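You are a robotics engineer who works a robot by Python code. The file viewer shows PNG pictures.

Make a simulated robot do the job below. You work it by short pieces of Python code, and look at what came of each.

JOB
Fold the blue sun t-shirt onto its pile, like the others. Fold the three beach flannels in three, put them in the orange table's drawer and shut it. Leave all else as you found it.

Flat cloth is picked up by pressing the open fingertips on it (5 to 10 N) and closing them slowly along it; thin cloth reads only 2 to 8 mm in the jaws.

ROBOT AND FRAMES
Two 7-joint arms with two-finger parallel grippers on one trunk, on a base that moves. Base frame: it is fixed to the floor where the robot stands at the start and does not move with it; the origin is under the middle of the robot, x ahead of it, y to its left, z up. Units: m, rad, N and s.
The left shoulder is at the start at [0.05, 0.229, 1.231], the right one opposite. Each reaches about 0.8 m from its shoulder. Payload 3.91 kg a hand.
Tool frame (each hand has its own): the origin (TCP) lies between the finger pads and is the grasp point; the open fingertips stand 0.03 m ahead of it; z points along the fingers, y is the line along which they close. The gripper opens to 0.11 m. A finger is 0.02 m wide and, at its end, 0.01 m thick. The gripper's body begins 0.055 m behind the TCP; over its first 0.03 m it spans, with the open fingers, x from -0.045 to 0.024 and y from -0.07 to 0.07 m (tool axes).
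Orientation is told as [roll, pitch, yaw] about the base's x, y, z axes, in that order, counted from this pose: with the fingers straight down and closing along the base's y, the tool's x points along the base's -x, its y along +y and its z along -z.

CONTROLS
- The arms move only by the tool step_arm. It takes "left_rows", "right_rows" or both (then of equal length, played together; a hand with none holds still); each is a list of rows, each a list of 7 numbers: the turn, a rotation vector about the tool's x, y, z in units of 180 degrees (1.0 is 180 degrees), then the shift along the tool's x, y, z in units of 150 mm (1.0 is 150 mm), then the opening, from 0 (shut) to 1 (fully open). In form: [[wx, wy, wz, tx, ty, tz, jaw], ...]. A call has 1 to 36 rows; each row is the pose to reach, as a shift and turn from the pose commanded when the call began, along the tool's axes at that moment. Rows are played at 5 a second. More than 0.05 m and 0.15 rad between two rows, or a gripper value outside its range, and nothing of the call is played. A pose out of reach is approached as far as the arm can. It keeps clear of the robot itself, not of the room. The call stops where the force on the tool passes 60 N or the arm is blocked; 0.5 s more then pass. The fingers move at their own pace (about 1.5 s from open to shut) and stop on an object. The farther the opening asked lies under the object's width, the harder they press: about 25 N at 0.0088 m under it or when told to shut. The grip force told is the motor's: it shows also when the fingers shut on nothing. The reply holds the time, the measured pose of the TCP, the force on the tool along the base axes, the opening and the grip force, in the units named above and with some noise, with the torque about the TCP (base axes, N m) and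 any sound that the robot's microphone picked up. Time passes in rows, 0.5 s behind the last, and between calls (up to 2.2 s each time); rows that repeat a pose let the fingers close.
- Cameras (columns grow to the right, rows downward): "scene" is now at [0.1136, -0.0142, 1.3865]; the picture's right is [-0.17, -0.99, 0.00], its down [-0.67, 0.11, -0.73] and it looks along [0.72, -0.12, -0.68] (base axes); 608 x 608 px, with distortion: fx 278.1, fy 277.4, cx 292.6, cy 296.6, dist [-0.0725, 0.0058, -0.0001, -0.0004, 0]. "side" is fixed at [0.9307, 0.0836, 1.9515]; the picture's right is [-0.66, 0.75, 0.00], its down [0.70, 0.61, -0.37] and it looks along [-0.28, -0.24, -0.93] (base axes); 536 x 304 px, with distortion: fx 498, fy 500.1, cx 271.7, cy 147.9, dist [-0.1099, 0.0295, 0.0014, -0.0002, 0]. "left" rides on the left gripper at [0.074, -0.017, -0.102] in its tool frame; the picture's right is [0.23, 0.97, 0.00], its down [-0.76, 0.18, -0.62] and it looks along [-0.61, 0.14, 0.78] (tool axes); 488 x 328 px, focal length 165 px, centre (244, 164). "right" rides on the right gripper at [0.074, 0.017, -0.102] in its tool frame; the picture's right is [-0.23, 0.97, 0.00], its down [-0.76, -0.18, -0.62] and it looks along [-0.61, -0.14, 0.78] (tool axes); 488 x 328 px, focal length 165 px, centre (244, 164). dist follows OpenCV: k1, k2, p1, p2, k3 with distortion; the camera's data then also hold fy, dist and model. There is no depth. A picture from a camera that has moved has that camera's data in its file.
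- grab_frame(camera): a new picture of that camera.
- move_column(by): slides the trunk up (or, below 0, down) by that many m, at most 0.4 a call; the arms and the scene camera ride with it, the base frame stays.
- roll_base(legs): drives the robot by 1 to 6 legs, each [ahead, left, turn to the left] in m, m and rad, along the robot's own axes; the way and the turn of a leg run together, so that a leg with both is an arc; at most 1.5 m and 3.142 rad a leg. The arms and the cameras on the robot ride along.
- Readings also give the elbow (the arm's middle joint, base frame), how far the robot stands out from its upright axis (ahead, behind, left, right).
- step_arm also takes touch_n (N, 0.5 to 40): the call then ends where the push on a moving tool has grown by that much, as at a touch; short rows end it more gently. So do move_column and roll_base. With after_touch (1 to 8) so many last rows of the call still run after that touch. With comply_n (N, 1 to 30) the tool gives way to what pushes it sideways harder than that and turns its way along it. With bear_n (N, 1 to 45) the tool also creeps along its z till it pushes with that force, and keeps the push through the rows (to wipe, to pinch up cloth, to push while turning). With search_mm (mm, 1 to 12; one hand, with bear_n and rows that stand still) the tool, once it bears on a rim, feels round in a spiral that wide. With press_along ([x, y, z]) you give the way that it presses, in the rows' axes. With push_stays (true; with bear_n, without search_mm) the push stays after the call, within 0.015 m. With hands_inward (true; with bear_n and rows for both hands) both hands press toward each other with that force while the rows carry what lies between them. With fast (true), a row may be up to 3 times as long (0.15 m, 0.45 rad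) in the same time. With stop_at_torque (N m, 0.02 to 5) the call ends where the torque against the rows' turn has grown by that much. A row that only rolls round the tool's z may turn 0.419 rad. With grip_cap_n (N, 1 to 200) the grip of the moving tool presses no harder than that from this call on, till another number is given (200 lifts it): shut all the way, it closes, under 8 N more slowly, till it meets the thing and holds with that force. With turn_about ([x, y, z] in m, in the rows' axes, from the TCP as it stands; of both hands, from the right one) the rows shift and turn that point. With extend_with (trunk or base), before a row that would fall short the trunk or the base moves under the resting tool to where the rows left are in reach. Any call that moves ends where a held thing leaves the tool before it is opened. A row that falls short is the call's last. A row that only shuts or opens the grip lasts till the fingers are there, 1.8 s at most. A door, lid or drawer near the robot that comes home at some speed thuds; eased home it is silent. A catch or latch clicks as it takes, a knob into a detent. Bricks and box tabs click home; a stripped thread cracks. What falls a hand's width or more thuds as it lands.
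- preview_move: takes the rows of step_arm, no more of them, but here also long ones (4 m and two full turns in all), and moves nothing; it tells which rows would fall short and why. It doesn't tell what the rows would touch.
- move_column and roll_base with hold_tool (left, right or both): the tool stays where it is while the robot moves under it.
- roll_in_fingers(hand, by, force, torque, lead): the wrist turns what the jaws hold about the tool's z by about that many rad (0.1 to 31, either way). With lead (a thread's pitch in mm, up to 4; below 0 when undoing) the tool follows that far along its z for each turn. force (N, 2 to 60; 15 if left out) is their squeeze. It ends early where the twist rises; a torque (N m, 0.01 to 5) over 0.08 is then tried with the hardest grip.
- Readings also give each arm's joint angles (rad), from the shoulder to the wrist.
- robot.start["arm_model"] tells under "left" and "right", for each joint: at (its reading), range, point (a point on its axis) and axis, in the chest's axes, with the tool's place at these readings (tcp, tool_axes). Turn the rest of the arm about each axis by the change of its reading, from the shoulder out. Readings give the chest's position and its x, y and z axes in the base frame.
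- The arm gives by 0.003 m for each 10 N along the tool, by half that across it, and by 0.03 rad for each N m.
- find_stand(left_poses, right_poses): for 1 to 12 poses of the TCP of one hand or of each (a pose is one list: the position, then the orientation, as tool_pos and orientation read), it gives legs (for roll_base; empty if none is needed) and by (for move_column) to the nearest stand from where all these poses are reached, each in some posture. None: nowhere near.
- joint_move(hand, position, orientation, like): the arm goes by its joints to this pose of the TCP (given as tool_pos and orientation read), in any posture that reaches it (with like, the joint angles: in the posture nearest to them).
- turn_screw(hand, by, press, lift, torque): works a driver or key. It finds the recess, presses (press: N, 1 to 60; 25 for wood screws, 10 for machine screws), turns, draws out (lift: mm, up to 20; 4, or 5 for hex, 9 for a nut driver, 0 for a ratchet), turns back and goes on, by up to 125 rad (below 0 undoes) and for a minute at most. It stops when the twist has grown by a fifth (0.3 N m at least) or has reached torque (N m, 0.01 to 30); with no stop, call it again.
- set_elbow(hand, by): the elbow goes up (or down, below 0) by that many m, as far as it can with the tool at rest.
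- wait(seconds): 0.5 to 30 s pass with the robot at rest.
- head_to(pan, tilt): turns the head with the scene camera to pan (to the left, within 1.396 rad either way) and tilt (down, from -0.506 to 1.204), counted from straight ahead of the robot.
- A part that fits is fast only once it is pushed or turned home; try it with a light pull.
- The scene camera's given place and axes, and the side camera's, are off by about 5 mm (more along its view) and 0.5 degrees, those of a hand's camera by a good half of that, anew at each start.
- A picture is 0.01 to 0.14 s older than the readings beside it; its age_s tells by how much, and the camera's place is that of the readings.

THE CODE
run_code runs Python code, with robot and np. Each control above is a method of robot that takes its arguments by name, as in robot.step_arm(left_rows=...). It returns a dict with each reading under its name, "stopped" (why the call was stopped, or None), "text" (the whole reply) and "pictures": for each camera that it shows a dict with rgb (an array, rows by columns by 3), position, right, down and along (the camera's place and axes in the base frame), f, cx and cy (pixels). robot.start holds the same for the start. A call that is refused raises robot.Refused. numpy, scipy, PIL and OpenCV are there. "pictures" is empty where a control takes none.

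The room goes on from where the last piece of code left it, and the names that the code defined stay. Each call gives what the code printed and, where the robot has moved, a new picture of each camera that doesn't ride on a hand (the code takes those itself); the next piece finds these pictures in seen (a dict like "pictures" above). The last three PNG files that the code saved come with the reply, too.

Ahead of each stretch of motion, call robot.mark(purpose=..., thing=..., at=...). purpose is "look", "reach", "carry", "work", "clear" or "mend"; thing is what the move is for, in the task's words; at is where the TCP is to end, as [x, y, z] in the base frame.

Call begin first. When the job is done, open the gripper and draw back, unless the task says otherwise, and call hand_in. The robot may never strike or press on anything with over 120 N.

Request:
begin()

```text
The code runs in /workdir/runs/start0.
time: 0.0
left_tool_pos: [0.4396, 0.0746, 1.0241]
left_orientation: [-0.005, -0.004, -0.007]
left_ft_force: [0.0, 0.0, 0.0]
left_wrist_torque: [0.0, 0.0, 0.0]
left_width: 0.1102
left_finger_force: 0.0
left_joint angles: [1.531, 0.489, -1.574, 1.766, -1.613, 1.55, -1.871]
left_elbow: [0.3328, 0.3569, 1.2189]
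right_tool_pos: [0.3461, -0.2247, 0.9648]
right_orientation: [0.005, 0.005, -0.004]
right_ft_force: [0.0, 0.0, 0.0]
right_wrist_torque: [0.0, 0.0, 0.0]
right_width: 0.1102
right_finger_force: 0.1
right_joint angles: [0.869, 1.009, -1.054, 2.222, -1.906, 1.702, -2.042]
right_elbow: [0.194, -0.4819, 1.1221]
trunk travel left (down, up): [-0.451, 0.052]
robot x, y, heading: [-0.0018, -0.0011, -0.001]
stands out: [0.49, 0.3, 0.41, 0.55]
chest position: [0.0001, -0.0, 1.2307]
chest axes: [[1.0, 0.0, 0.0], [0.0, 1.0, 0.0], [0.0, 0.0, 1.0]]
head pan, tilt: [-0.168, 0.75]
at 0 s; pictures: scene, side
```

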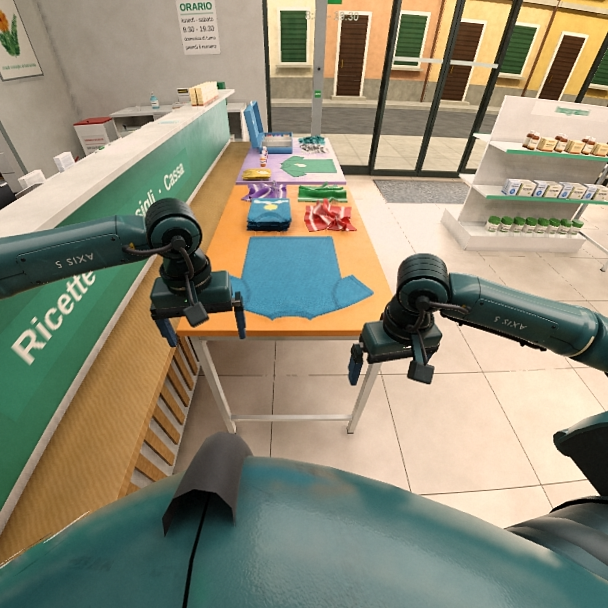

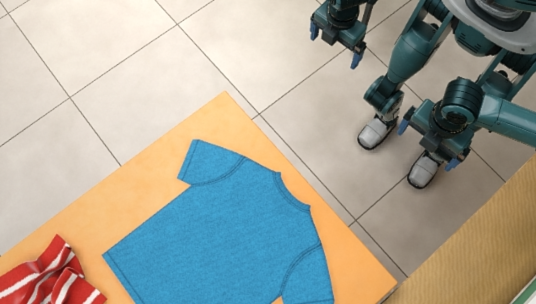

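```python
from PIL import Image
import cv2, json
print(robot.start.keys())
for k,v in robot.start['pictures'].items():
    print(k,{a:b for a,b in v.items() if a!='rgb'})
print(robot.start['arm_model'])
P={}
for c in ['scene','side','left','right']:
    r=robot.grab_frame(camera=c)
    print(r.keys())
    P[c]=r['pictures'][c]
    print({a:b for a,b in P[c].items() if a!='rgb'})
def crop(p,box,s,name):
    im=Image.fromarray(np.asarray(p['rgb']).astype(np.uint8)).crop(box)
    im=im.resize((int(im.width*s),int(im.height*s)),Image.BICUBIC); im.save(name)
crop(P['scene'],(180,90,420,350),4,'a.png')
crop(P['left'],(0,0,488,328),2,'b.png')
crop(P['right'],(0,0,488,328),2,'c.png')
```

```text
dict_keys(['stopped', 'text', 'time', 'left_tool_pos', 'left_orientation', 'left_ft_force', 'left_wrist_torque', 'left_width', 'left_finger_force', 'left_joint angles', 'left_elbow', 'right_tool_pos', 'right_orientation', 'right_ft_force', 'right_wrist_torque', 'right_width', 'right_finger_force', 'right_joint angles', 'right_elbow', 'trunk travel left (down, up)', 'robot x, y, heading', 'stands out', 'chest position', 'chest axes', 'head pan, tilt', 'pictures', 'arm_model'])
scene {'position': array([ 0.1136, -0.0142,  1.3865]), 'right': array([-0.1662, -0.9861,  0.    ]), 'down': array([-0.6731,  0.1134, -0.7308]), 'along': array([ 0.7206, -0.1215, -0.6826]), 'f': 278.1, 'cx': 292.6, 'cy': 296.6, 'fy': 277.4, 'dist': array([-0.0725,  0.0058, -0.0001, -0.0004,  0.    ]), 'model': 'radial', 'age_s': 0.041}
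right {'position': array([ 0.274 , -0.2074,  1.0668]), 'right': array([0.2303, 0.9732, 0.0026]), 'down': array([ 0.7646, -0.1826,  0.6181]), 'along': array([ 0.6019, -0.1404, -0.7861]), 'f': 165.3, 'cx': 244.0, 'cy': 164.0, 'age_s': 0.041}
left {'position': array([0.3659, 0.0591, 1.1257]), 'right': array([-0.2205,  0.9754, -0.0068]), 'down': array([0.7604, 0.1762, 0.6251]), 'along': array([ 0.6109,  0.1327, -0.7806]), 'f': 165.3, 'cx': 244.0, 'cy': 164.0, 'age_s': 0.042}
side {'position': array([0.9307, 0.0836, 1.9515]), 'right': array([-0.6573,  0.7537,  0.    ]), 'down': array([ 0.7012,  0.6115, -0.3666]), 'along': array([-0.2763, -0.2409, -0.9304]), 'f': 498.0, 'cx': 271.7, 'cy': 147.9, 'fy': 500.1, 'dist': array([-0.1099,  0.0295,  0.0014, -0.0002,  0.    ]), 'model': 'radial', 'age_s': 0.039}
{'left': {'at': [1.53048, 0.48869, -1.57376, 1.76592, -1.61234, 1.54968, -1.87117], 'range': [[-1.15192, 2.96706], [-0.40143, 2.56563], [-2.56563, 2.56563], [0.03491, 2.51327], [-2.86234, 2.86234], [-2.00713, 2.00713], [-3.00197, 3.00197]], 'point': [[0.05, 0.1646, 0.0], [0.05, 0.229, 0.0], [0.1321, 0.2727, -0.0033], [0.3329, 0.3569, -0.0115], [0.3797, 0.2707, -0.0137], [0.4387, 0.0755, -0.0166], [0.4389, 0.0752, -0.0716]], 'axis': [[0.0, -1.0, 0.0], [0.0404, 0.0, 0.9992], [-0.8823, -0.4694, 0.0356], [-0.0417, 0.0026, -0.9991], [-0.2889, 0.9573, 0.0145], [0.9574, 0.2888, 0.0024], [-0.0042, 0.0056, 1.0]], 'slides': [False, False, False, False, False, False, False], 'tcp': [0.4395, 0.0744, -0.2066], 'tool_axes': [[-1.0, 0.0073, -0.0042], [0.0073, 1.0, -0.0055], [0.0042, -0.0056, -1.0]]}, 'right': {'at': [0.86882, 1.0088, -1.05348, 2.22233, -1.9059, 1.701, -2.04186], 'range': [[-1.15192, 2.96706], [-0.40143, 2.56563], [-2.56563, 2.56563], [0.03491, 2.51327], [-2.86234, 2.86234], [-2.00713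, 2.00713], [-3.00197, 3.00197]], 'point': [[0.05, -0.1646, 0.0], [0.05, -0.229, 0.0], [0.0878, -0.3077, -0.032], [0.1938, -0.4821, -0.1086], [0.2545, -0.4053, -0.1027], [0.347, -0.2255, -0.0759], [0.3467, -0.2252, -0.1309]], 'axis': [[0.0, -1.0, 0.0], [-0.6458, 0.0, -0.7635], [0.4069, -0.8462, -0.3441], [0.2417, -0.2636, 0.9339], [0.4538, 0.8814, 0.1313], [-0.8895, 0.4569, 0.0071], [-0.0056, 0.0046, -1.0]], 'slides': [False, False, False, False, False, False, False], 'tcp': [0.346, -0.2246, -0.2659], 'tool_axes': [[-1.0, 0.0034, 0.0056], [0.0034, 1.0, 0.0046], [-0.0056, 0.0046, -1.0]]}}
dict_keys(['stopped', 'text', 'taken', 'pictures'])
{'position': array([ 0.1136, -0.0142,  1.3865]), 'right': array([-0.1662, -0.9861,  0.    ]), 'down': array([-0.6731,  0.1134, -0.7308]), 'along': array([ 0.7206, -0.1215, -0.6826]), 'f': 278.1, 'cx': 292.6, 'cy': 296.6, 'fy': 277.4, 'dist': array([-0.0725,  0.0058, -0.0001, -0.0004,  0.    ]), 'model': 'radial', 'age_s': 0.041}
dict_keys(['stopped', 'text', 'taken', 'pictures'])
{'position': array([0.9307, 0.0836, 1.9515]), 'right': array([-0.6573,  0.7537,  0.    ]), 'down': array([ 0.7012,  0.6115, -0.3666]), 'along': array([-0.2763, -0.2409, -0.9304]), 'f': 498.0, 'cx': 271.7, 'cy': 147.9, 'fy': 500.1, 'dist': array([-0.1099,  0.0295,  0.0014, -0.0002,  0.    ]), 'model': 'radial', 'age_s': 0.039}
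dict_keys(['stopped', 'text', 'taken', 'pictures'])
{'position': array([0.3659, 0.0591, 1.1257]), 'right': array([-0.2205,  0.9754, -0.0068]), 'down': array([0.7604, 0.1762, 0.6251]), 'along': array([ 0.6109,  0.1327, -0.7806]), 'f': 165.3, 'cx': 244.0, 'cy': 164.0, 'age_s': 0.042}
dict_keys(['stopped', 'text', 'taken', 'pictures'])
{'position': array([ 0.274 , -0.2074,  1.0668]), 'right': array([0.2303, 0.9732, 0.0026]), 'down': array([ 0.7646, -0.1826,  0.6181]), 'along': array([ 0.6019, -0.1404, -0.7861]), 'f': 165.3, 'cx': 244.0, 'cy': 164.0, 'age_s': 0.041}
at 0 s; pictures: a.png, b.png, c.png
```

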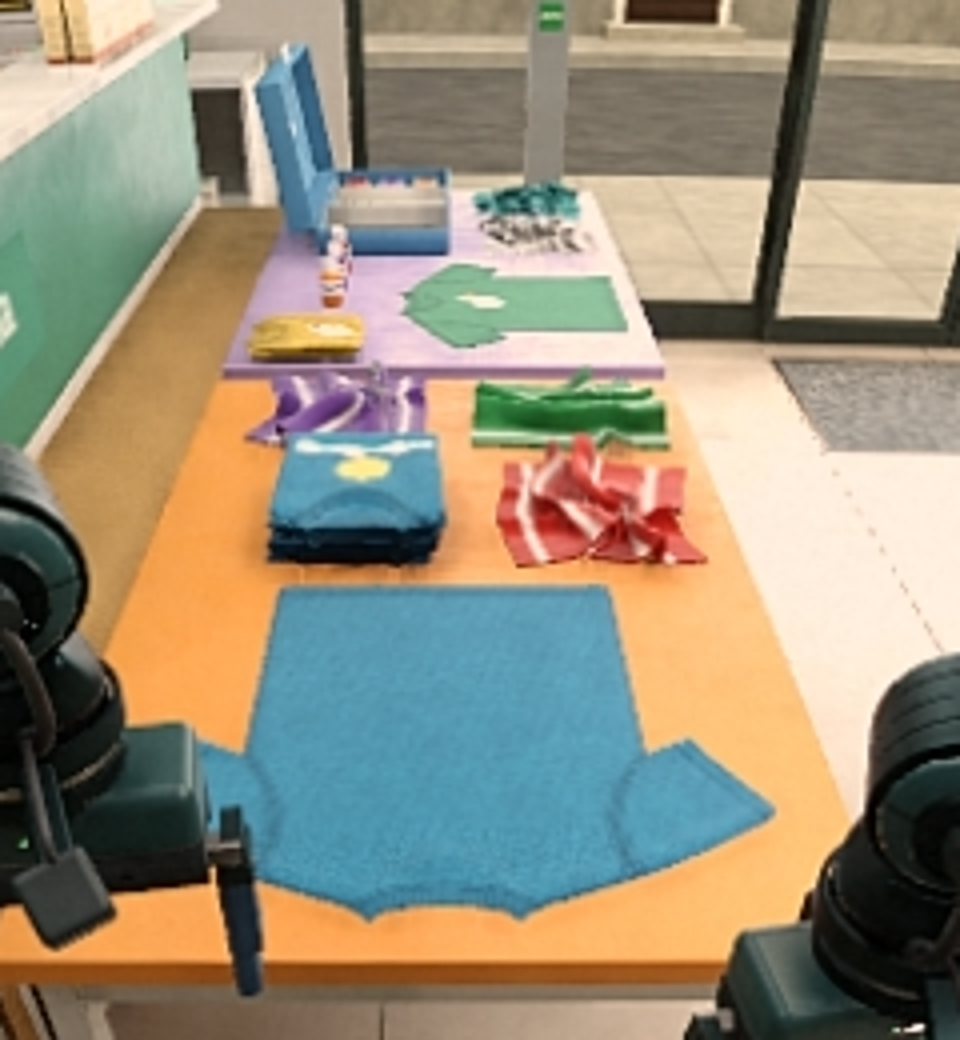

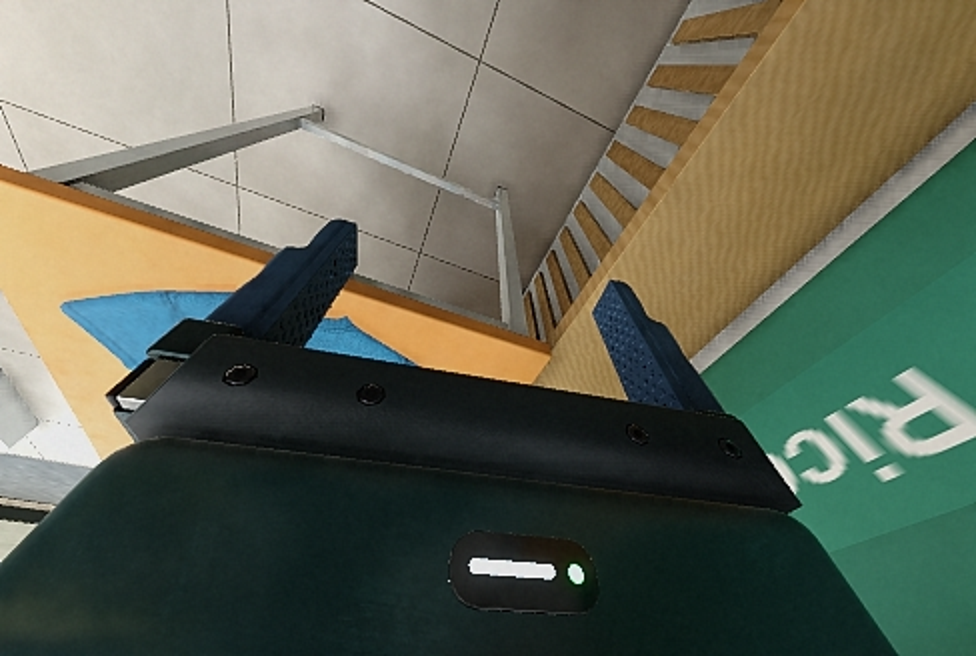

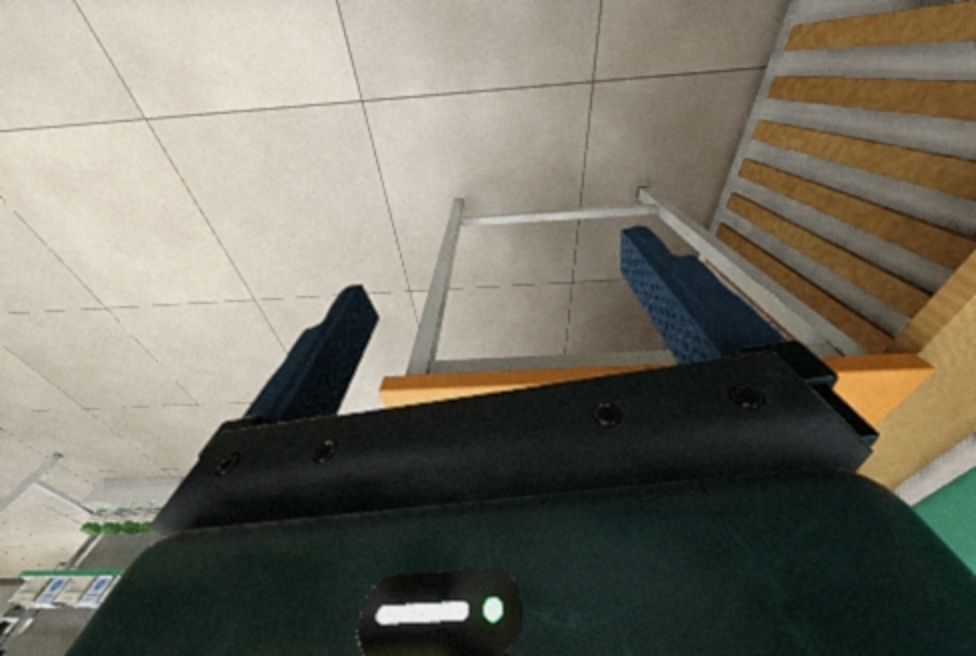

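```python
def ray(p,u,v):
    K=np.array([[p['f'],0,p['cx']],[0,p.get('fy',p['f']),p['cy']],[0,0,1.]])
    d=np.array(p.get('dist',np.zeros(5)),float)
    n=cv2.undistortPointsIter(np.array([[[u,v]]],float),K,d,None,None,(cv2.TERM_CRITERIA_COUNT|cv2.TERM_CRITERIA_EPS,50,1e-9))[0,0]
    r=n[0]*np.array(p['right'])+n[1]*np.array(p['down'])+np.array(p['along'])
    return np.array(p['position']),r/np.linalg.norm(r)
def onz(p,u,v,z):
    o,r=ray(p,u,v); return o+r*(z-o[2])/r[2]
def proj(p,X):
    X=np.atleast_2d(np.array(X,float))-np.array(p['position'])
    c=np.stack([X@np.array(p['right']),X@np.array(p['down']),X@np.array(p['along'])],1)
    x=c[:,0]/c[:,2];y=c[:,1]/c[:,2]
    k1,k2,p1,p2,k3=p.get('dist',np.zeros(5))
    r2=x*x+y*y; s=1+k1*r2+k2*r2**2+k3*r2**3
    xd=x*s+2*p1*x*y+p2*(r2+2*x*x); yd=y*s+p1*(r2+2*y*y)+2*p2*x*y
    return np.stack([p['f']*xd+p['cx'],p.get('fy',p['f'])*yd+p['cy']],1)
def tri(*obs):
    A=np.zeros((3,3));b=np.zeros(3);R=[]
    for p,u,v in obs:
        o,r=ray(p,u,v);M=np.eye(3)-np.outer(r,r);A+=M;b+=M@o;R.append((o,M))
    X=np.linalg.solve(A,b)
    return X.round(4),[round(float(np.linalg.norm(M@(X-o))),4) for o,M in R]
crop(P['side'],(0,60,420,304),3,'a.png')
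crop(P['scene'],(220,180,400,345),6,'b.png')
S=P['scene'];D=P['side']
def sc(x,y): return (180+x/4-0.5,90+y/4-0.5)
print('sleeve tip R',tri((S,*sc(776,812)),(D,193,139)))
print('sleeve R2',tri((S,*sc(690,739)),(D,178,178)))
print('hem R',tri((S,*sc(608,587)),(D,102,255)))
print('neck R',tri((S,*sc(524,918)),(D,281,172)))
print('neck L',tri((S,*sc(370,918)),(D,311,206)))
```

```text
sleeve tip R (array([ 0.7026, -0.3731,  0.807 ]), [0.0031, 0.0031])
sleeve R2 (array([ 0.799 , -0.3317,  0.8086]), [0.0003, 0.0003])
hem R (array([ 1.0487, -0.3318,  0.8081]), [0.0022, 0.0022])
neck R (array([ 0.6239, -0.1526,  0.8094]), [0.0015, 0.0015])
neck L (array([ 0.6413, -0.0452,  0.8098]), [0.0005, 0.0005])
at 0 s; pictures: a.png, b.png
```

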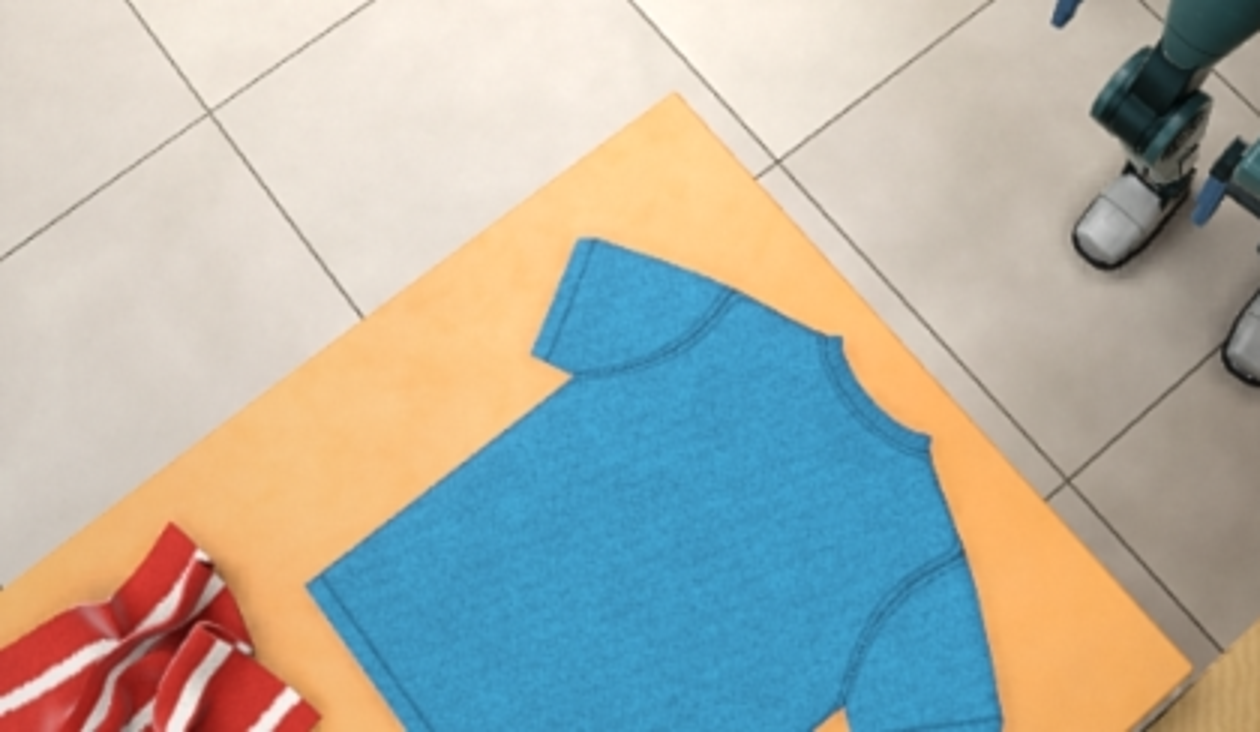

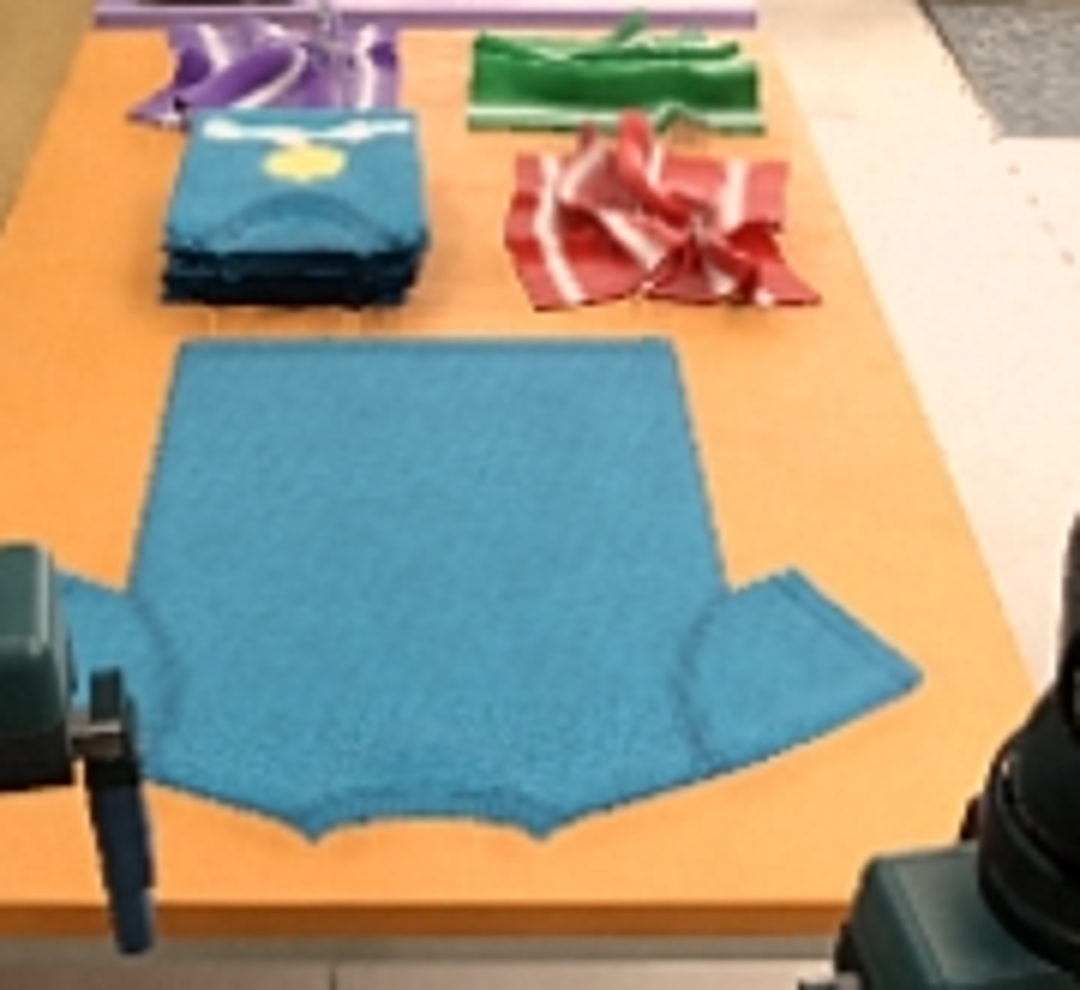

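```python
ZT=0.805
for nm,(u,v) in dict(cR=(225.5,91),cL=(397,282)).items(): print(nm,onz(D,u,v,ZT))
print(onz(S,220,180+905/6,ZT),onz(S,220+800/6,180+905/6,ZT))
print('right edge',onz(S,220+1030/6,180+670/6,ZT),onz(S,220+765/6,180+35/6,ZT))
cR=onz(D,225.5,91,ZT);cL=onz(D,397,282,ZT)
TH=np.arctan2(-(cL-cR)[0],(cL-cR)[1]);print(TH)
e=onz(D,0,257,ZT)-cR;print(np.arctan2(e[1],e[0]))
TH=-0.168
O=np.array([(cR+cL)[0]/2,(cR+cL)[1]/2,0]);EA=np.array([np.cos(TH),np.sin(TH),0]);EB=np.array([-np.sin(TH),np.cos(TH),0]);EZ=np.array([0,0,1.])
def W(a,b,z=ZT): return O+a*EA+b*EB+z*EZ
def T(X):
    X=np.array(X,float)-O; return np.array([X@EA,X@EB,X[2]])
def ortho(p,ar,br,z=None,res=0.001,name=None,grid=0.05):
    z=ZT if z is None else z
    a=np.arange(ar[1],ar[0],-res);b=np.arange(br[1],br[0],-res)
    B,A=np.meshgrid(b,a)
    X=O+A[...,None]*EA+B[...,None]*EB+z*EZ
    Xf=X.reshape(-1,3)
    uv=proj(p,Xf)
    c=(Xf-p['position']);dep=c@p['along'];ang=dep/np.linalg.norm(c,axis=1)
    uv[ang<0.42]=-10
    uv=uv.reshape(X.shape[0],X.shape[1],2).astype(np.float32)
    im=cv2.remap(np.asarray(p['rgb']).astype(np.uint8),uv[...,0],uv[...,1],cv2.INTER_CUBIC)
    if grid:
        ov=im.copy()
        for g in np.arange(np.ceil(ar[0]/grid)*grid,ar[1],grid):
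            y=int(round((ar[1]-g)/res));cv2.line(ov,(0,y),(im.shape[1],y),(0,0,0),1)
        for g in np.arange(np.ceil(br[0]/grid)*grid,br[1],grid):
            x=int(round((br[1]-g)/res));cv2.line(ov,(x,0),(x,im.shape[0]),(0,0,0),1)
        im=cv2.addWeighted(ov,0.3,im,0.7,0)
        for g in np.arange(np.ceil(ar[0]/grid)*grid,ar[1],grid):
            y=int(round((ar[1]-g)/res));cv2.putText(im,'%.2f'%g,(2,y-2),0,0.4,(0,0,0),1)
        for g in np.arange(np.ceil(br[0]/grid)*grid,br[1],grid):
            x=int(round((br[1]-g)/res));cv2.putText(im,'%.2f'%g,(x+1,12),0,0.4,(0,0,0),1)
    if name: Image.fromarray(im).save(name)
    return im
print(O)
ortho(S,(-0.05,1.25),(-0.42,0.42),name='a.png')
ortho(D,(-0.05,0.8),(-0.42,0.42),name='b.png')
ortho(S,(0.45,0.9),(-0.1,0.3),z=0.87,res=0.0005,name='c.png')
```

```text
cR [ 0.54984009 -0.40771562  0.805     ]
cL [0.64854584 0.21454827 0.805     ]
[0.62543112 0.09971858 0.805     ] [ 0.56532061 -0.25774912  0.805     ]
right edge [ 0.69805633 -0.42960808  0.805     ] [ 1.55814322 -0.56354736  0.805     ]
-0.15731294425764736
-0.15975167106914653
[ 0.59919296 -0.09658367  0.        ]
at 0 s; pictures: a.png, b.png, c.png
```

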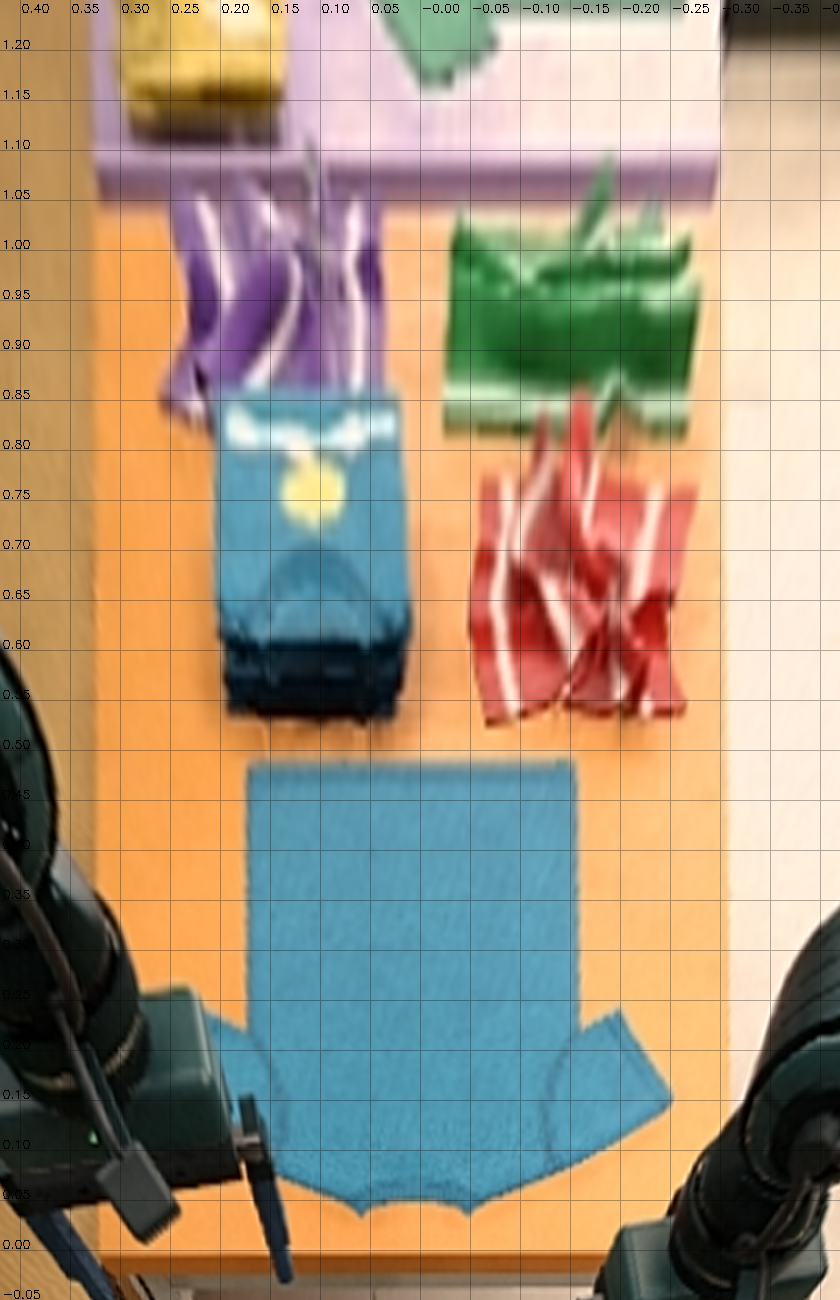

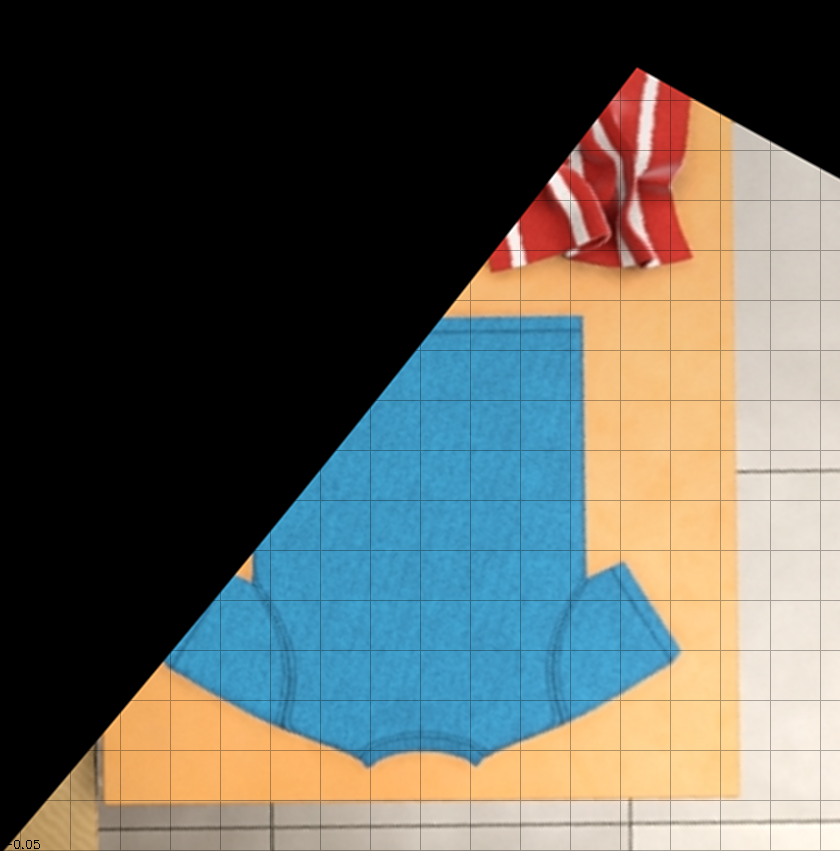

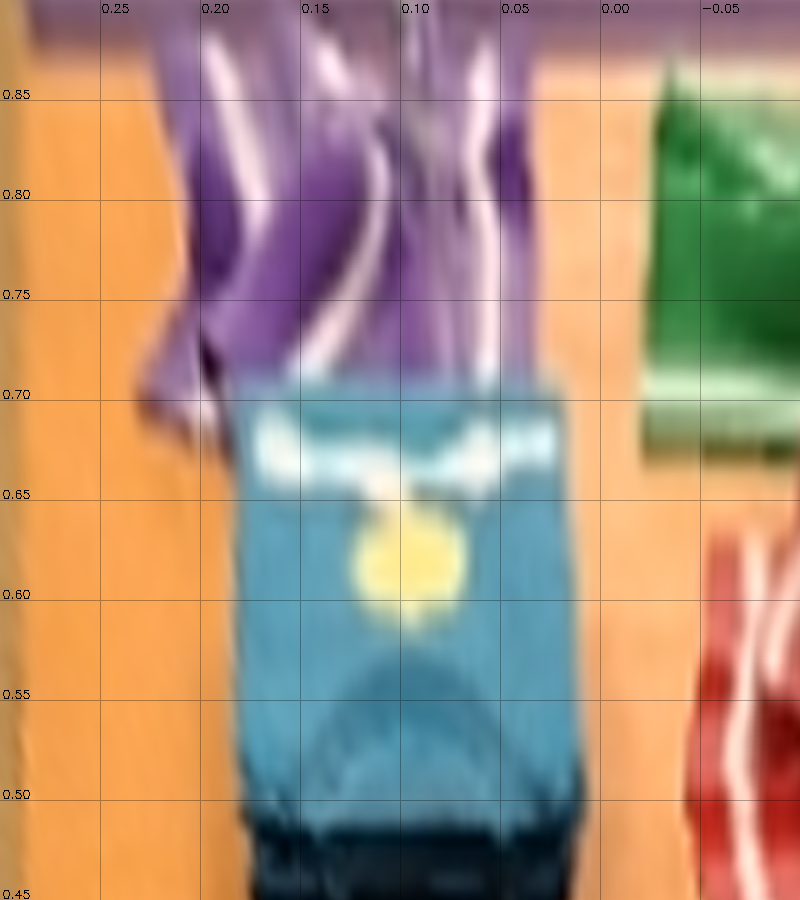

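```python
from scipy.spatial.transform import Rotation as Rot
TH=-0.162
EA=np.array([np.cos(TH),np.sin(TH),0]);EB=np.array([-np.sin(TH),np.cos(TH),0])
R0=np.diag([-1.,1,-1])
def Rof(o): return Rot.from_euler('xyz',o).as_matrix()@R0
def oof(R): return Rot.from_matrix(R@R0.T).as_euler('xyz')
print(Rof(robot.start['left_orientation']).round(4))
print('robot in table frame',T([0,0,0]))
def pose(a,b,z,yaw=0,tilt=0,roll=0):
    R=Rot.from_euler('z',TH+yaw).as_matrix()@Rot.from_euler('y',-tilt).as_matrix()@Rot.from_euler('x',roll).as_matrix()@R0
    return list(W(a,b,z))+list(oof(R))
def fs(L,R):
    try:
        r=robot.find_stand(left_poses=L,right_poses=R) if L and R else (robot.find_stand(left_poses=L) if L else robot.find_stand(right_poses=R))
        print(r['text'])
    except robot.Refused as e: print('ref',e)
for a in [0.2,0.3,0.4,0.46,0.52]:
    print(a); fs([pose(a,0.15,0.835)],[pose(a,-0.15,0.835)])
for b in [0.0,0.1,0.15,0.2]:
    print('side',b); fs([pose(0.3,b,0.835,np.pi/2)],[pose(0.7,b,0.835,np.pi/2)])
```

```text
[[-1.     0.007  0.004]
 [ 0.007  1.    -0.005]
 [-0.004 -0.005 -1.   ]]
robot in table frame [-0.60692574 -0.00132616  0.        ]
0.2
legs: [[0.3, -0.075, 0.0]]
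by: -0.2
0.3
legs: None
by: None
0.4
legs: [[0.975, -0.675, 0.0], [0.0, 0.0, 1.047]]
by: -0.2
0.46
legs: [[1.05, -0.675, 0.0], [0.0, 0.0, 1.047]]
by: -0.2
0.52
legs: [[1.05, -0.675, 0.0], [0.0, 0.0, 1.047]]
by: -0.2
side 0.0
legs: [[0.975, -0.675, 0.0], [0.0, 0.0, 1.571]]
by: -0.2
side 0.1
legs: None
by: None
side 0.15
legs: None
by: None
side 0.2
legs: None
by: None
at 0 s; pictures: scene, side
```

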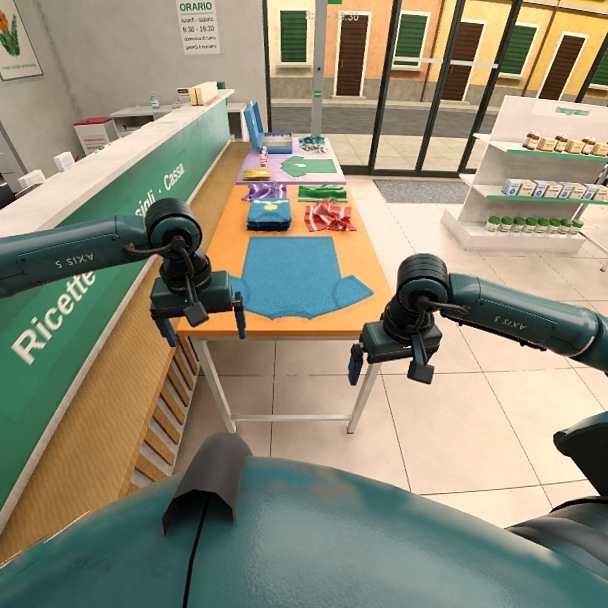

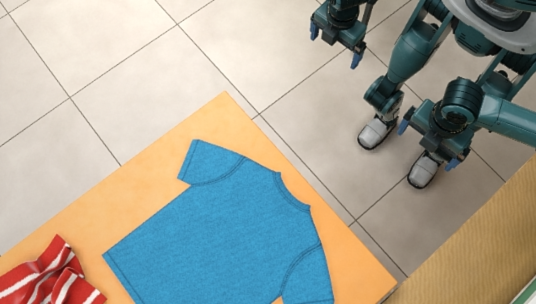

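```python
from scipy.optimize import least_squares
AM=robot.start['arm_model']
def rotm(ax,t):
    K=np.array([[0,-ax[2],ax[1]],[ax[2],0,-ax[0]],[-ax[1],ax[0],0]]);return np.eye(3)+np.sin(t)*K+(1-np.cos(t))*K@K
AMn={h:dict(at=np.array(m['at']),rng=np.array(m['range']),pt=np.array(m['point']),ax=np.array(m['axis'])/np.linalg.norm(m['axis'],axis=1)[:,None],tcp=np.array(m['tcp']),R=Rot.from_matrix(np.array(m['tool_axes']).T).as_matrix()) for h,m in AM.items()}
def fk(h,q):
    m=AMn[h];R=np.eye(3);t=np.zeros(3);pts=[];axs=[]
    for i in range(7):
        pts.append(R@m['pt'][i]+t);axs.append(R@m['ax'][i])
        Ri=rotm(m['ax'][i],q[i]-m['at'][i]);ti=m['pt'][i]-Ri@m['pt'][i]
        t=R@ti+t;R=R@Ri
    return R@m['tcp']+t,R@m['R'],np.array(pts),np.array(axs)
def ik(h,p,R,q0=None,it=80):
    m=AMn[h];q=np.array(m['at'] if q0 is None else q0,float)
    for k in range(it):
        pp,RR,pts,axs=fk(h,q)
        e=np.r_[p-pp,0.3*Rot.from_matrix(R@RR.T).as_rotvec()]
        if np.linalg.norm(e)<2e-4:break
        J=np.vstack([np.cross(axs,pp-pts).T,0.3*axs.T])
        free=np.ones(7)
        for _ in range(3):
            Jf=J*free
            dq=Jf.T@np.linalg.solve(Jf@Jf.T+2e-4*np.eye(6),e)
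            bad=((q+dq<m['rng'][:,0]+0.03)&(dq<0))|((q+dq>m['rng'][:,1]-0.03)&(dq>0))
            if not (bad&(free>0)).any():break
            free[bad]=0
        dq*=min(1,0.3/(np.abs(dq).max()+1e-9))
        q=np.clip(q+dq,m['rng'][:,0]+0.03,m['rng'][:,1]-0.03)
    return q,np.linalg.norm(e)
p,R,pts,axs=fk('left',AMn['left']['at']);print(p,R.round(3));print(np.linalg.norm(np.diff(pts,axis=0),axis=1))
print(fk('left',np.zeros(7))[:3])
for zc in [1.23,1.13,1.03]:
  for tilt in [0,0.3,0.6]:
    for y in [0.229,0.05,-0.1]:
        best=None;q=None
        for x in np.arange(0.3,0.9,0.01):
            q,e=ik('left',np.array([x,y,0.835-zc]),Rot.from_euler('y',-tilt).as_matrix()@R0,q)
            if e<1e-3:best=(round(x,2),q.round(2))
        print(zc,tilt,y,best)
rows=[[0,0,0,-d/0.15,0,0,1] for d in np.arange(0.02,0.36,0.02)]
print(robot.preview_move(left_rows=rows)['text'])
```

```text
[ 0.4395  0.0744 -0.2066] [[-1.     0.007  0.004]
 [ 0.007  1.    -0.006]
 [-0.004 -0.006 -1.   ]]
[0.0644     0.09306444 0.21789337 0.09810973 0.20394227 0.05500118]
(array([ 0.0500855 ,  0.22881258, -0.80005446]), array([[-9.99999991e-01, -1.28304970e-04,  4.29593934e-05],
       [-1.28301863e-04,  9.99999989e-01,  7.23230671e-05],
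       [-4.29686723e-05,  7.23175547e-05, -9.99999996e-01]]), array([[ 0.05      ,  0.1646    ,  0.        ],
       [ 0.05      ,  0.229     ,  0.        ],
       [ 0.05001073,  0.22901028, -0.09306444],
       [ 0.06998985,  0.22895206, -0.3100399 ],
       [ 0.05007597,  0.22891923, -0.40610736],
       [ 0.05002351,  0.22882181, -0.6100496 ],
       [ 0.05004361,  0.22885125, -0.66505077]]))
1.23 0 0.229 (np.float64(0.62), array([ 1.24,  0.2 , -1.63,  0.4 , -1.58,  1.22, -2.92]))
1.23 0 0.05 (np.float64(0.59), array([ 1.23, -0.09, -1.66,  0.43, -1.66,  1.24, -2.59]))
1.23 0 -0.1 (np.float64(0.51), array([ 1.19, -0.34, -1.71,  0.49, -1.74,  1.26, -2.26]))
1.23 0.3 0.229 (np.float64(0.67), array([ 1.23,  0.23, -1.67,  0.46, -1.66,  0.91, -2.84]))
1.23 0.3 0.05 (np.float64(0.65), array([ 1.21, -0.19, -1.69,  0.21, -1.76,  0.95, -2.64]))
1.23 0.3 -0.1 (np.float64(0.56), array([ 1.19, -0.33, -1.78,  0.52, -1.96,  1.05, -2.12]))
1.23 0.6 0.229 (np.float64(0.72), array([ 1.12,  0.1 , -1.13,  0.22, -2.15,  0.62, -2.97]))
1.23 0.6 0.05 (np.float64(0.69), array([ 1.19, -0.18, -1.87,  0.25, -1.88,  0.65, -2.4 ]))
1.23 0.6 -0.1 (np.float64(0.6), array([ 1.18, -0.35, -1.92,  0.51, -2.21,  0.86, -1.87]))
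1.13 0 0.229 (np.float64(0.65), array([ 1.4 ,  0.16, -1.6 ,  0.33, -1.57,  1.39, -2.97]))
1.13 0 0.05 (np.float64(0.62), array([ 1.4 , -0.11, -1.61,  0.38, -1.62,  1.4 , -2.64]))
1.13 0 -0.1 (np.float64(0.54), array([ 1.38, -0.32, -1.63,  0.53, -1.66,  1.41, -2.28]))
1.13 0.3 0.229 (np.float64(0.7), array([ 1.24,  0.16, -0.81,  0.43, -2.39,  1.24, -2.97]))
1.13 0.3 0.05 (np.float64(0.68), array([ 1.38, -0.23, -1.62,  0.13, -1.71,  1.11, -2.73]))
1.13 0.3 -0.1 (np.float64(0.6), array([ 1.37, -0.36, -1.68,  0.44, -1.85,  1.19, -2.26]))
1.13 0.6 0.229 (np.float64(0.75), array([ 1.25,  0.13, -0.98,  0.33, -2.29,  0.84, -2.96]))
1.13 0.6 0.05 (np.float64(0.72), array([ 1.37, -0.11, -1.79,  0.39, -1.86,  0.82, -2.44]))
1.13 0.6 -0.1 (np.float64(0.64), array([ 1.36, -0.34, -1.82,  0.52, -2.06,  0.97, -2.04]))
1.03 0 0.229 (np.float64(0.65), array([ 1.54,  0.26, -1.49,  0.52, -1.65,  1.58, -2.88]))
1.03 0 0.05 (np.float64(0.63), array([ 1.56, -0.12, -1.56,  0.37, -1.59,  1.57, -2.65]))
1.03 0 -0.1 (np.float64(0.55), array([ 1.56, -0.31, -1.56,  0.54, -1.59,  1.57, -2.28]))
1.03 0.3 0.229 (np.float64(0.71), array([ 1.41,  0.17, -0.87,  0.44, -2.3 ,  1.4 , -2.97]))
1.03 0.3 0.05 (np.float64(0.69), array([ 1.55, -0.18, -1.56,  0.23, -1.71,  1.28, -2.71]))
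1.03 0.3 -0.1 (np.float64(0.61), array([ 1.55, -0.34, -1.6 ,  0.49, -1.78,  1.34, -2.29]))
1.03 0.6 0.229 (np.float64(0.76), array([ 1.34,  0.15, -0.72,  0.44, -2.5 ,  1.08, -2.97]))
1.03 0.6 0.05 (np.float64(0.74), array([ 1.47, -0.19, -1.31,  0.23, -2.13,  1.  , -2.65]))
1.03 0.6 -0.1 (np.float64(0.66), array([ 1.53, -0.34, -1.71,  0.49, -1.96,  1.1 , -2.18]))
left hand would fall short: row 11, 12, 13, 14, 15, 16, 17 (row 11: the arm is stretched; short by 0.018 m and 0.0 rad; no clear posture reaches the last pose from here; it does with the base 0.2 m ahead and 0.0 to the left; with extend_with the robot looks for a place from which the rows are in reach)
at 0 s; pictures: scene, side
```

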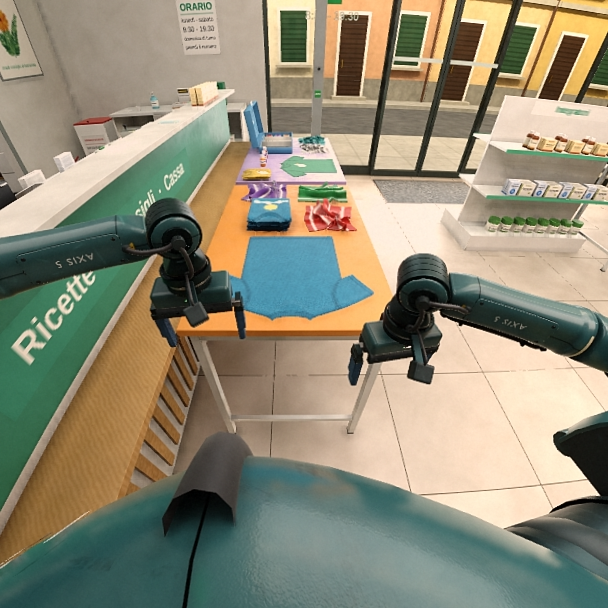

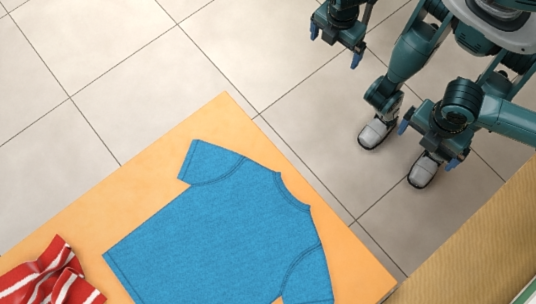

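```python
ST=dict(robot.start)
def upd(r,show=True):
    for k,v in r.items():
        if k not in('pictures',): ST[k]=v
    if show: rep(r)
    return r
def base():
    x,y,h=ST['robot x, y, heading'];t=T([x,y,0]);return np.array([t[0],t[1],h-TH])
def rep(r=None):
    print('t',ST['time'],'stopped',ST.get('stopped'),'base',base().round(3),'chest z',ST['chest position'][2])
    for h in['left','right']:
        print(' ',h,T(ST[h+'_tool_pos']).round(4),'F',ST[h+'_ft_force'],'w',ST[h+'_width'],'g',ST[h+'_finger_force'],'q',np.round(ST[h+'_joint angles'],2))
    if r is not None:
        ex=[l for l in r['text'].split('\n') if not any(l.startswith(s) for s in['time','left_','right_','trunk tr','robot x','stands out','chest','head pan'])]
        if ex: print('  >',' | '.join(ex))
def leg(fr,to):
    d=np.array(to[:2])-np.array(fr[:2]);th=to[2]-fr[2];a=-(fr[2]+th/2)
    v=np.array([[np.cos(a),-np.sin(a)],[np.sin(a),np.cos(a)]])@d
    if abs(th)>1e-6: v*=(th/2)/np.sin(th/2)
    return [float(v[0]),float(v[1]),float(th)]
def grab(c): return robot.grab_frame(camera=c)['pictures'][c]
robot.mark(purpose='reach',thing='blue sun t-shirt',at=list(W(0.17,-0.22,0.835)))
l=leg(base(),(-0.22,-0.70,0.8));print(l)
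r=upd(robot.roll_base(legs=[l]))
S1=grab('scene');crop(S1,(100,100,500,450),2.5,'a.png')
crop(grab('left'),(0,0,488,328),2,'b.png');crop(grab('right'),(0,0,488,328),2,'c.png')
```

```text
[0.022605503546731628, -0.8116623620322346, 0.639]
t 7.4 stopped None base [-0.223 -0.703  0.794] chest z 1.2308
  left [ 0.0364 -0.3363  1.0239] F [-0.2, 0.2, 0.0] w 0.1102 g 0.1 q [ 1.53  0.49 -1.57  1.77 -1.61  1.55 -1.87]
  right [ 0.1832 -0.6132  0.9646] F [0.2, 0.0, -0.1] w 0.1102 g 0.1 q [ 0.87  1.01 -1.05  2.22 -1.91  1.7  -2.04]
at 7 s; pictures: scene, side, a.png, b.png, c.png
```

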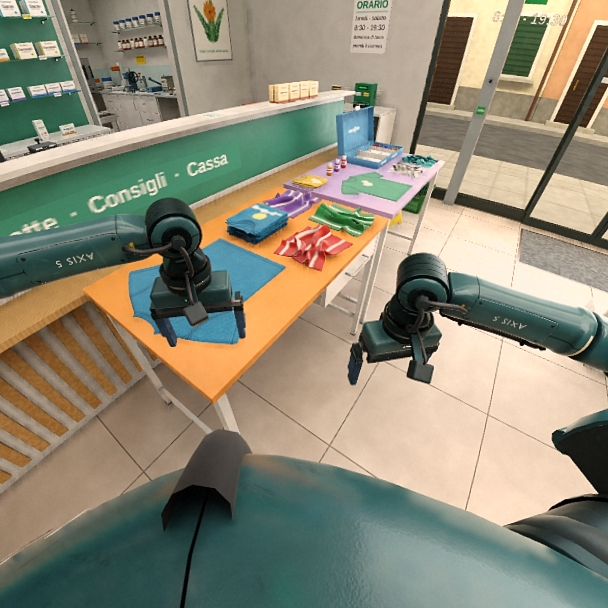

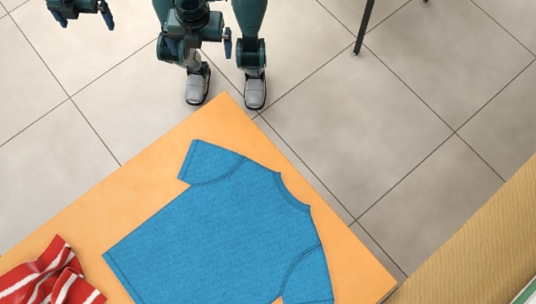

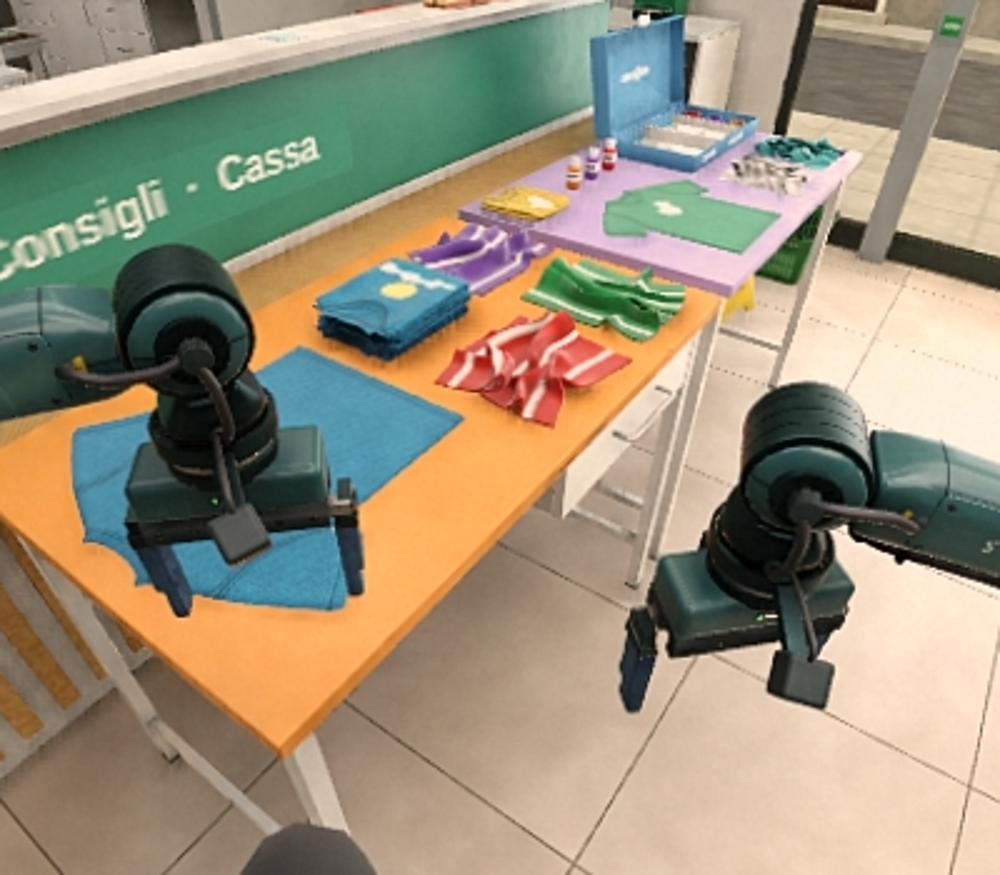

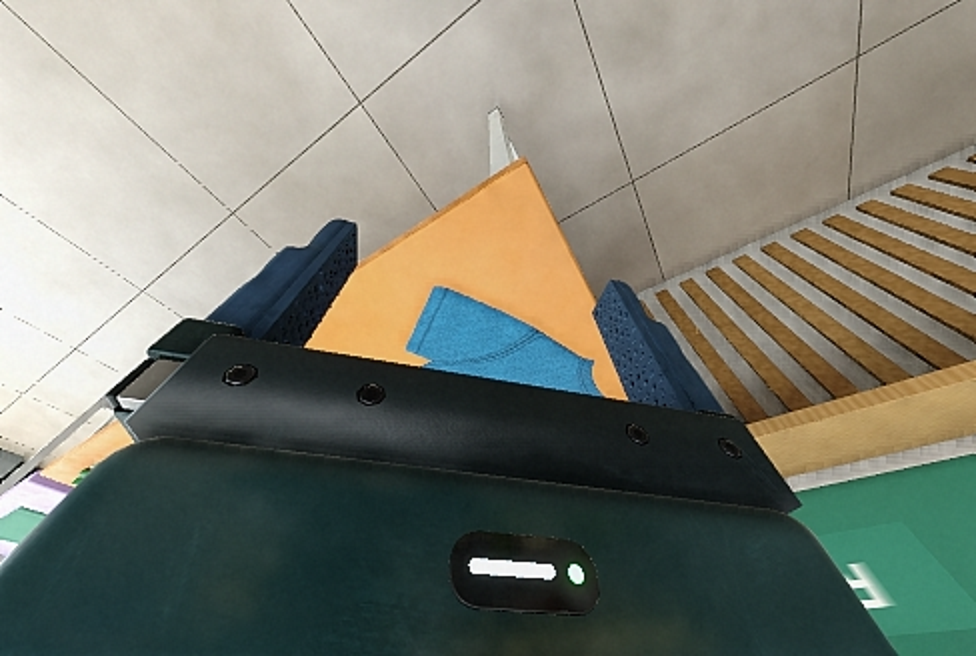

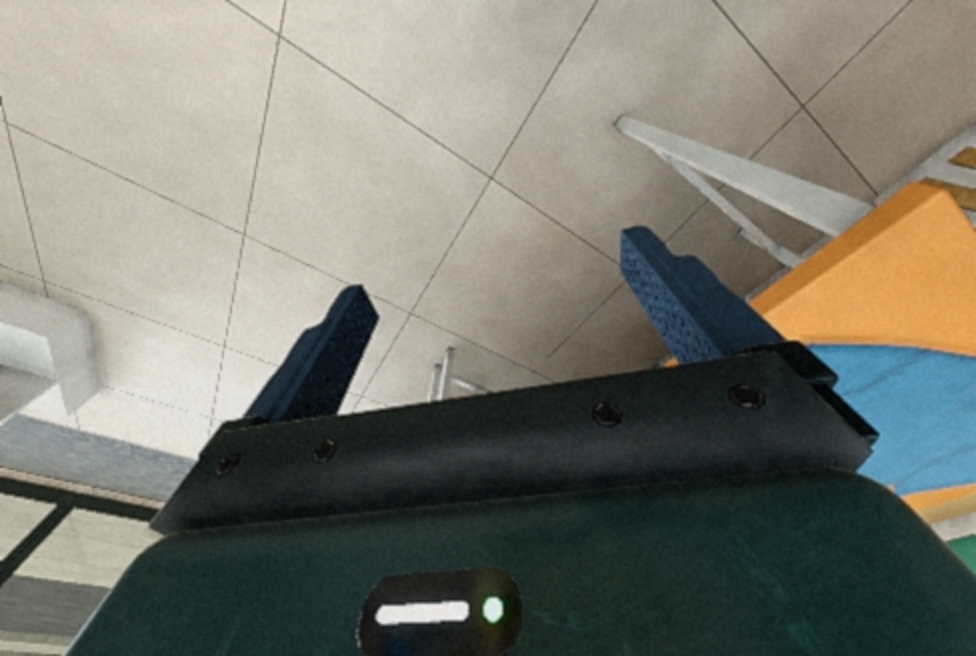

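```python
D1=grab('side')
print('stand leg',T(onz(D1,357,53,0)),T(onz(D1,426,1,0)))
print('feet',T(onz(D1,196,106,0.02)),T(onz(D1,255,111,0.02)))
def onb(p,u,v,b):
    o,r=ray(p,u,v);to=T(o);return T(o+r*(b-to[1])/(r@EB))
def s1(x,y):return(100+x/2.5-0.3,100+y/2.5-0.3)
for nm,xy in dict(dl=(562,517),dl_top=(568,465),dr=(675,400),h1=(630,440),h2=(675,392),corner_far=(722,297),corner_near=(282,750)).items():
    print(nm,onb(S1,*s1(*xy),-0.30).round(3),T(onz(S1,*s1(*xy),ZT)).round(3))
print('leg foot',T(onz(S1,*s1(632,585),0)))
crop(S1,(300,200,410,340),8,'a.png')
ortho(S1,(-0.05,1.25),(-0.42,0.42),name='b.png')
crop(S1,(280,100,450,220),6,'c.png')
```

```text
stand leg [-0.79156744 -0.47038711  0.        ] [-1.26189452 -0.47198351  0.        ]
feet [-0.05886453 -0.71319116  0.02      ] [-0.24030608 -0.53129544  0.02      ]
dl [ 0.532 -0.3    0.653] [ 0.395 -0.368  0.805]
dl_top [ 0.533 -0.3    0.755] [ 0.481 -0.326  0.805]
dr [ 0.952 -0.3    0.624] [ 0.695 -0.378  0.805]
h1 [ 0.754 -0.3    0.656] [ 0.574 -0.367  0.805]
h2 [ 0.941 -0.3    0.649] [ 0.714 -0.37   0.805]
corner_far [ 1.1   -0.3    0.776] [ 1.042 -0.316  0.805]
corner_near [ 0.007 -0.3    0.77 ] [-0.001 -0.319  0.805]
leg foot [ 1.01461931 -0.27980432  0.        ]
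at 7 s; pictures: a.png, b.png, c.png
```

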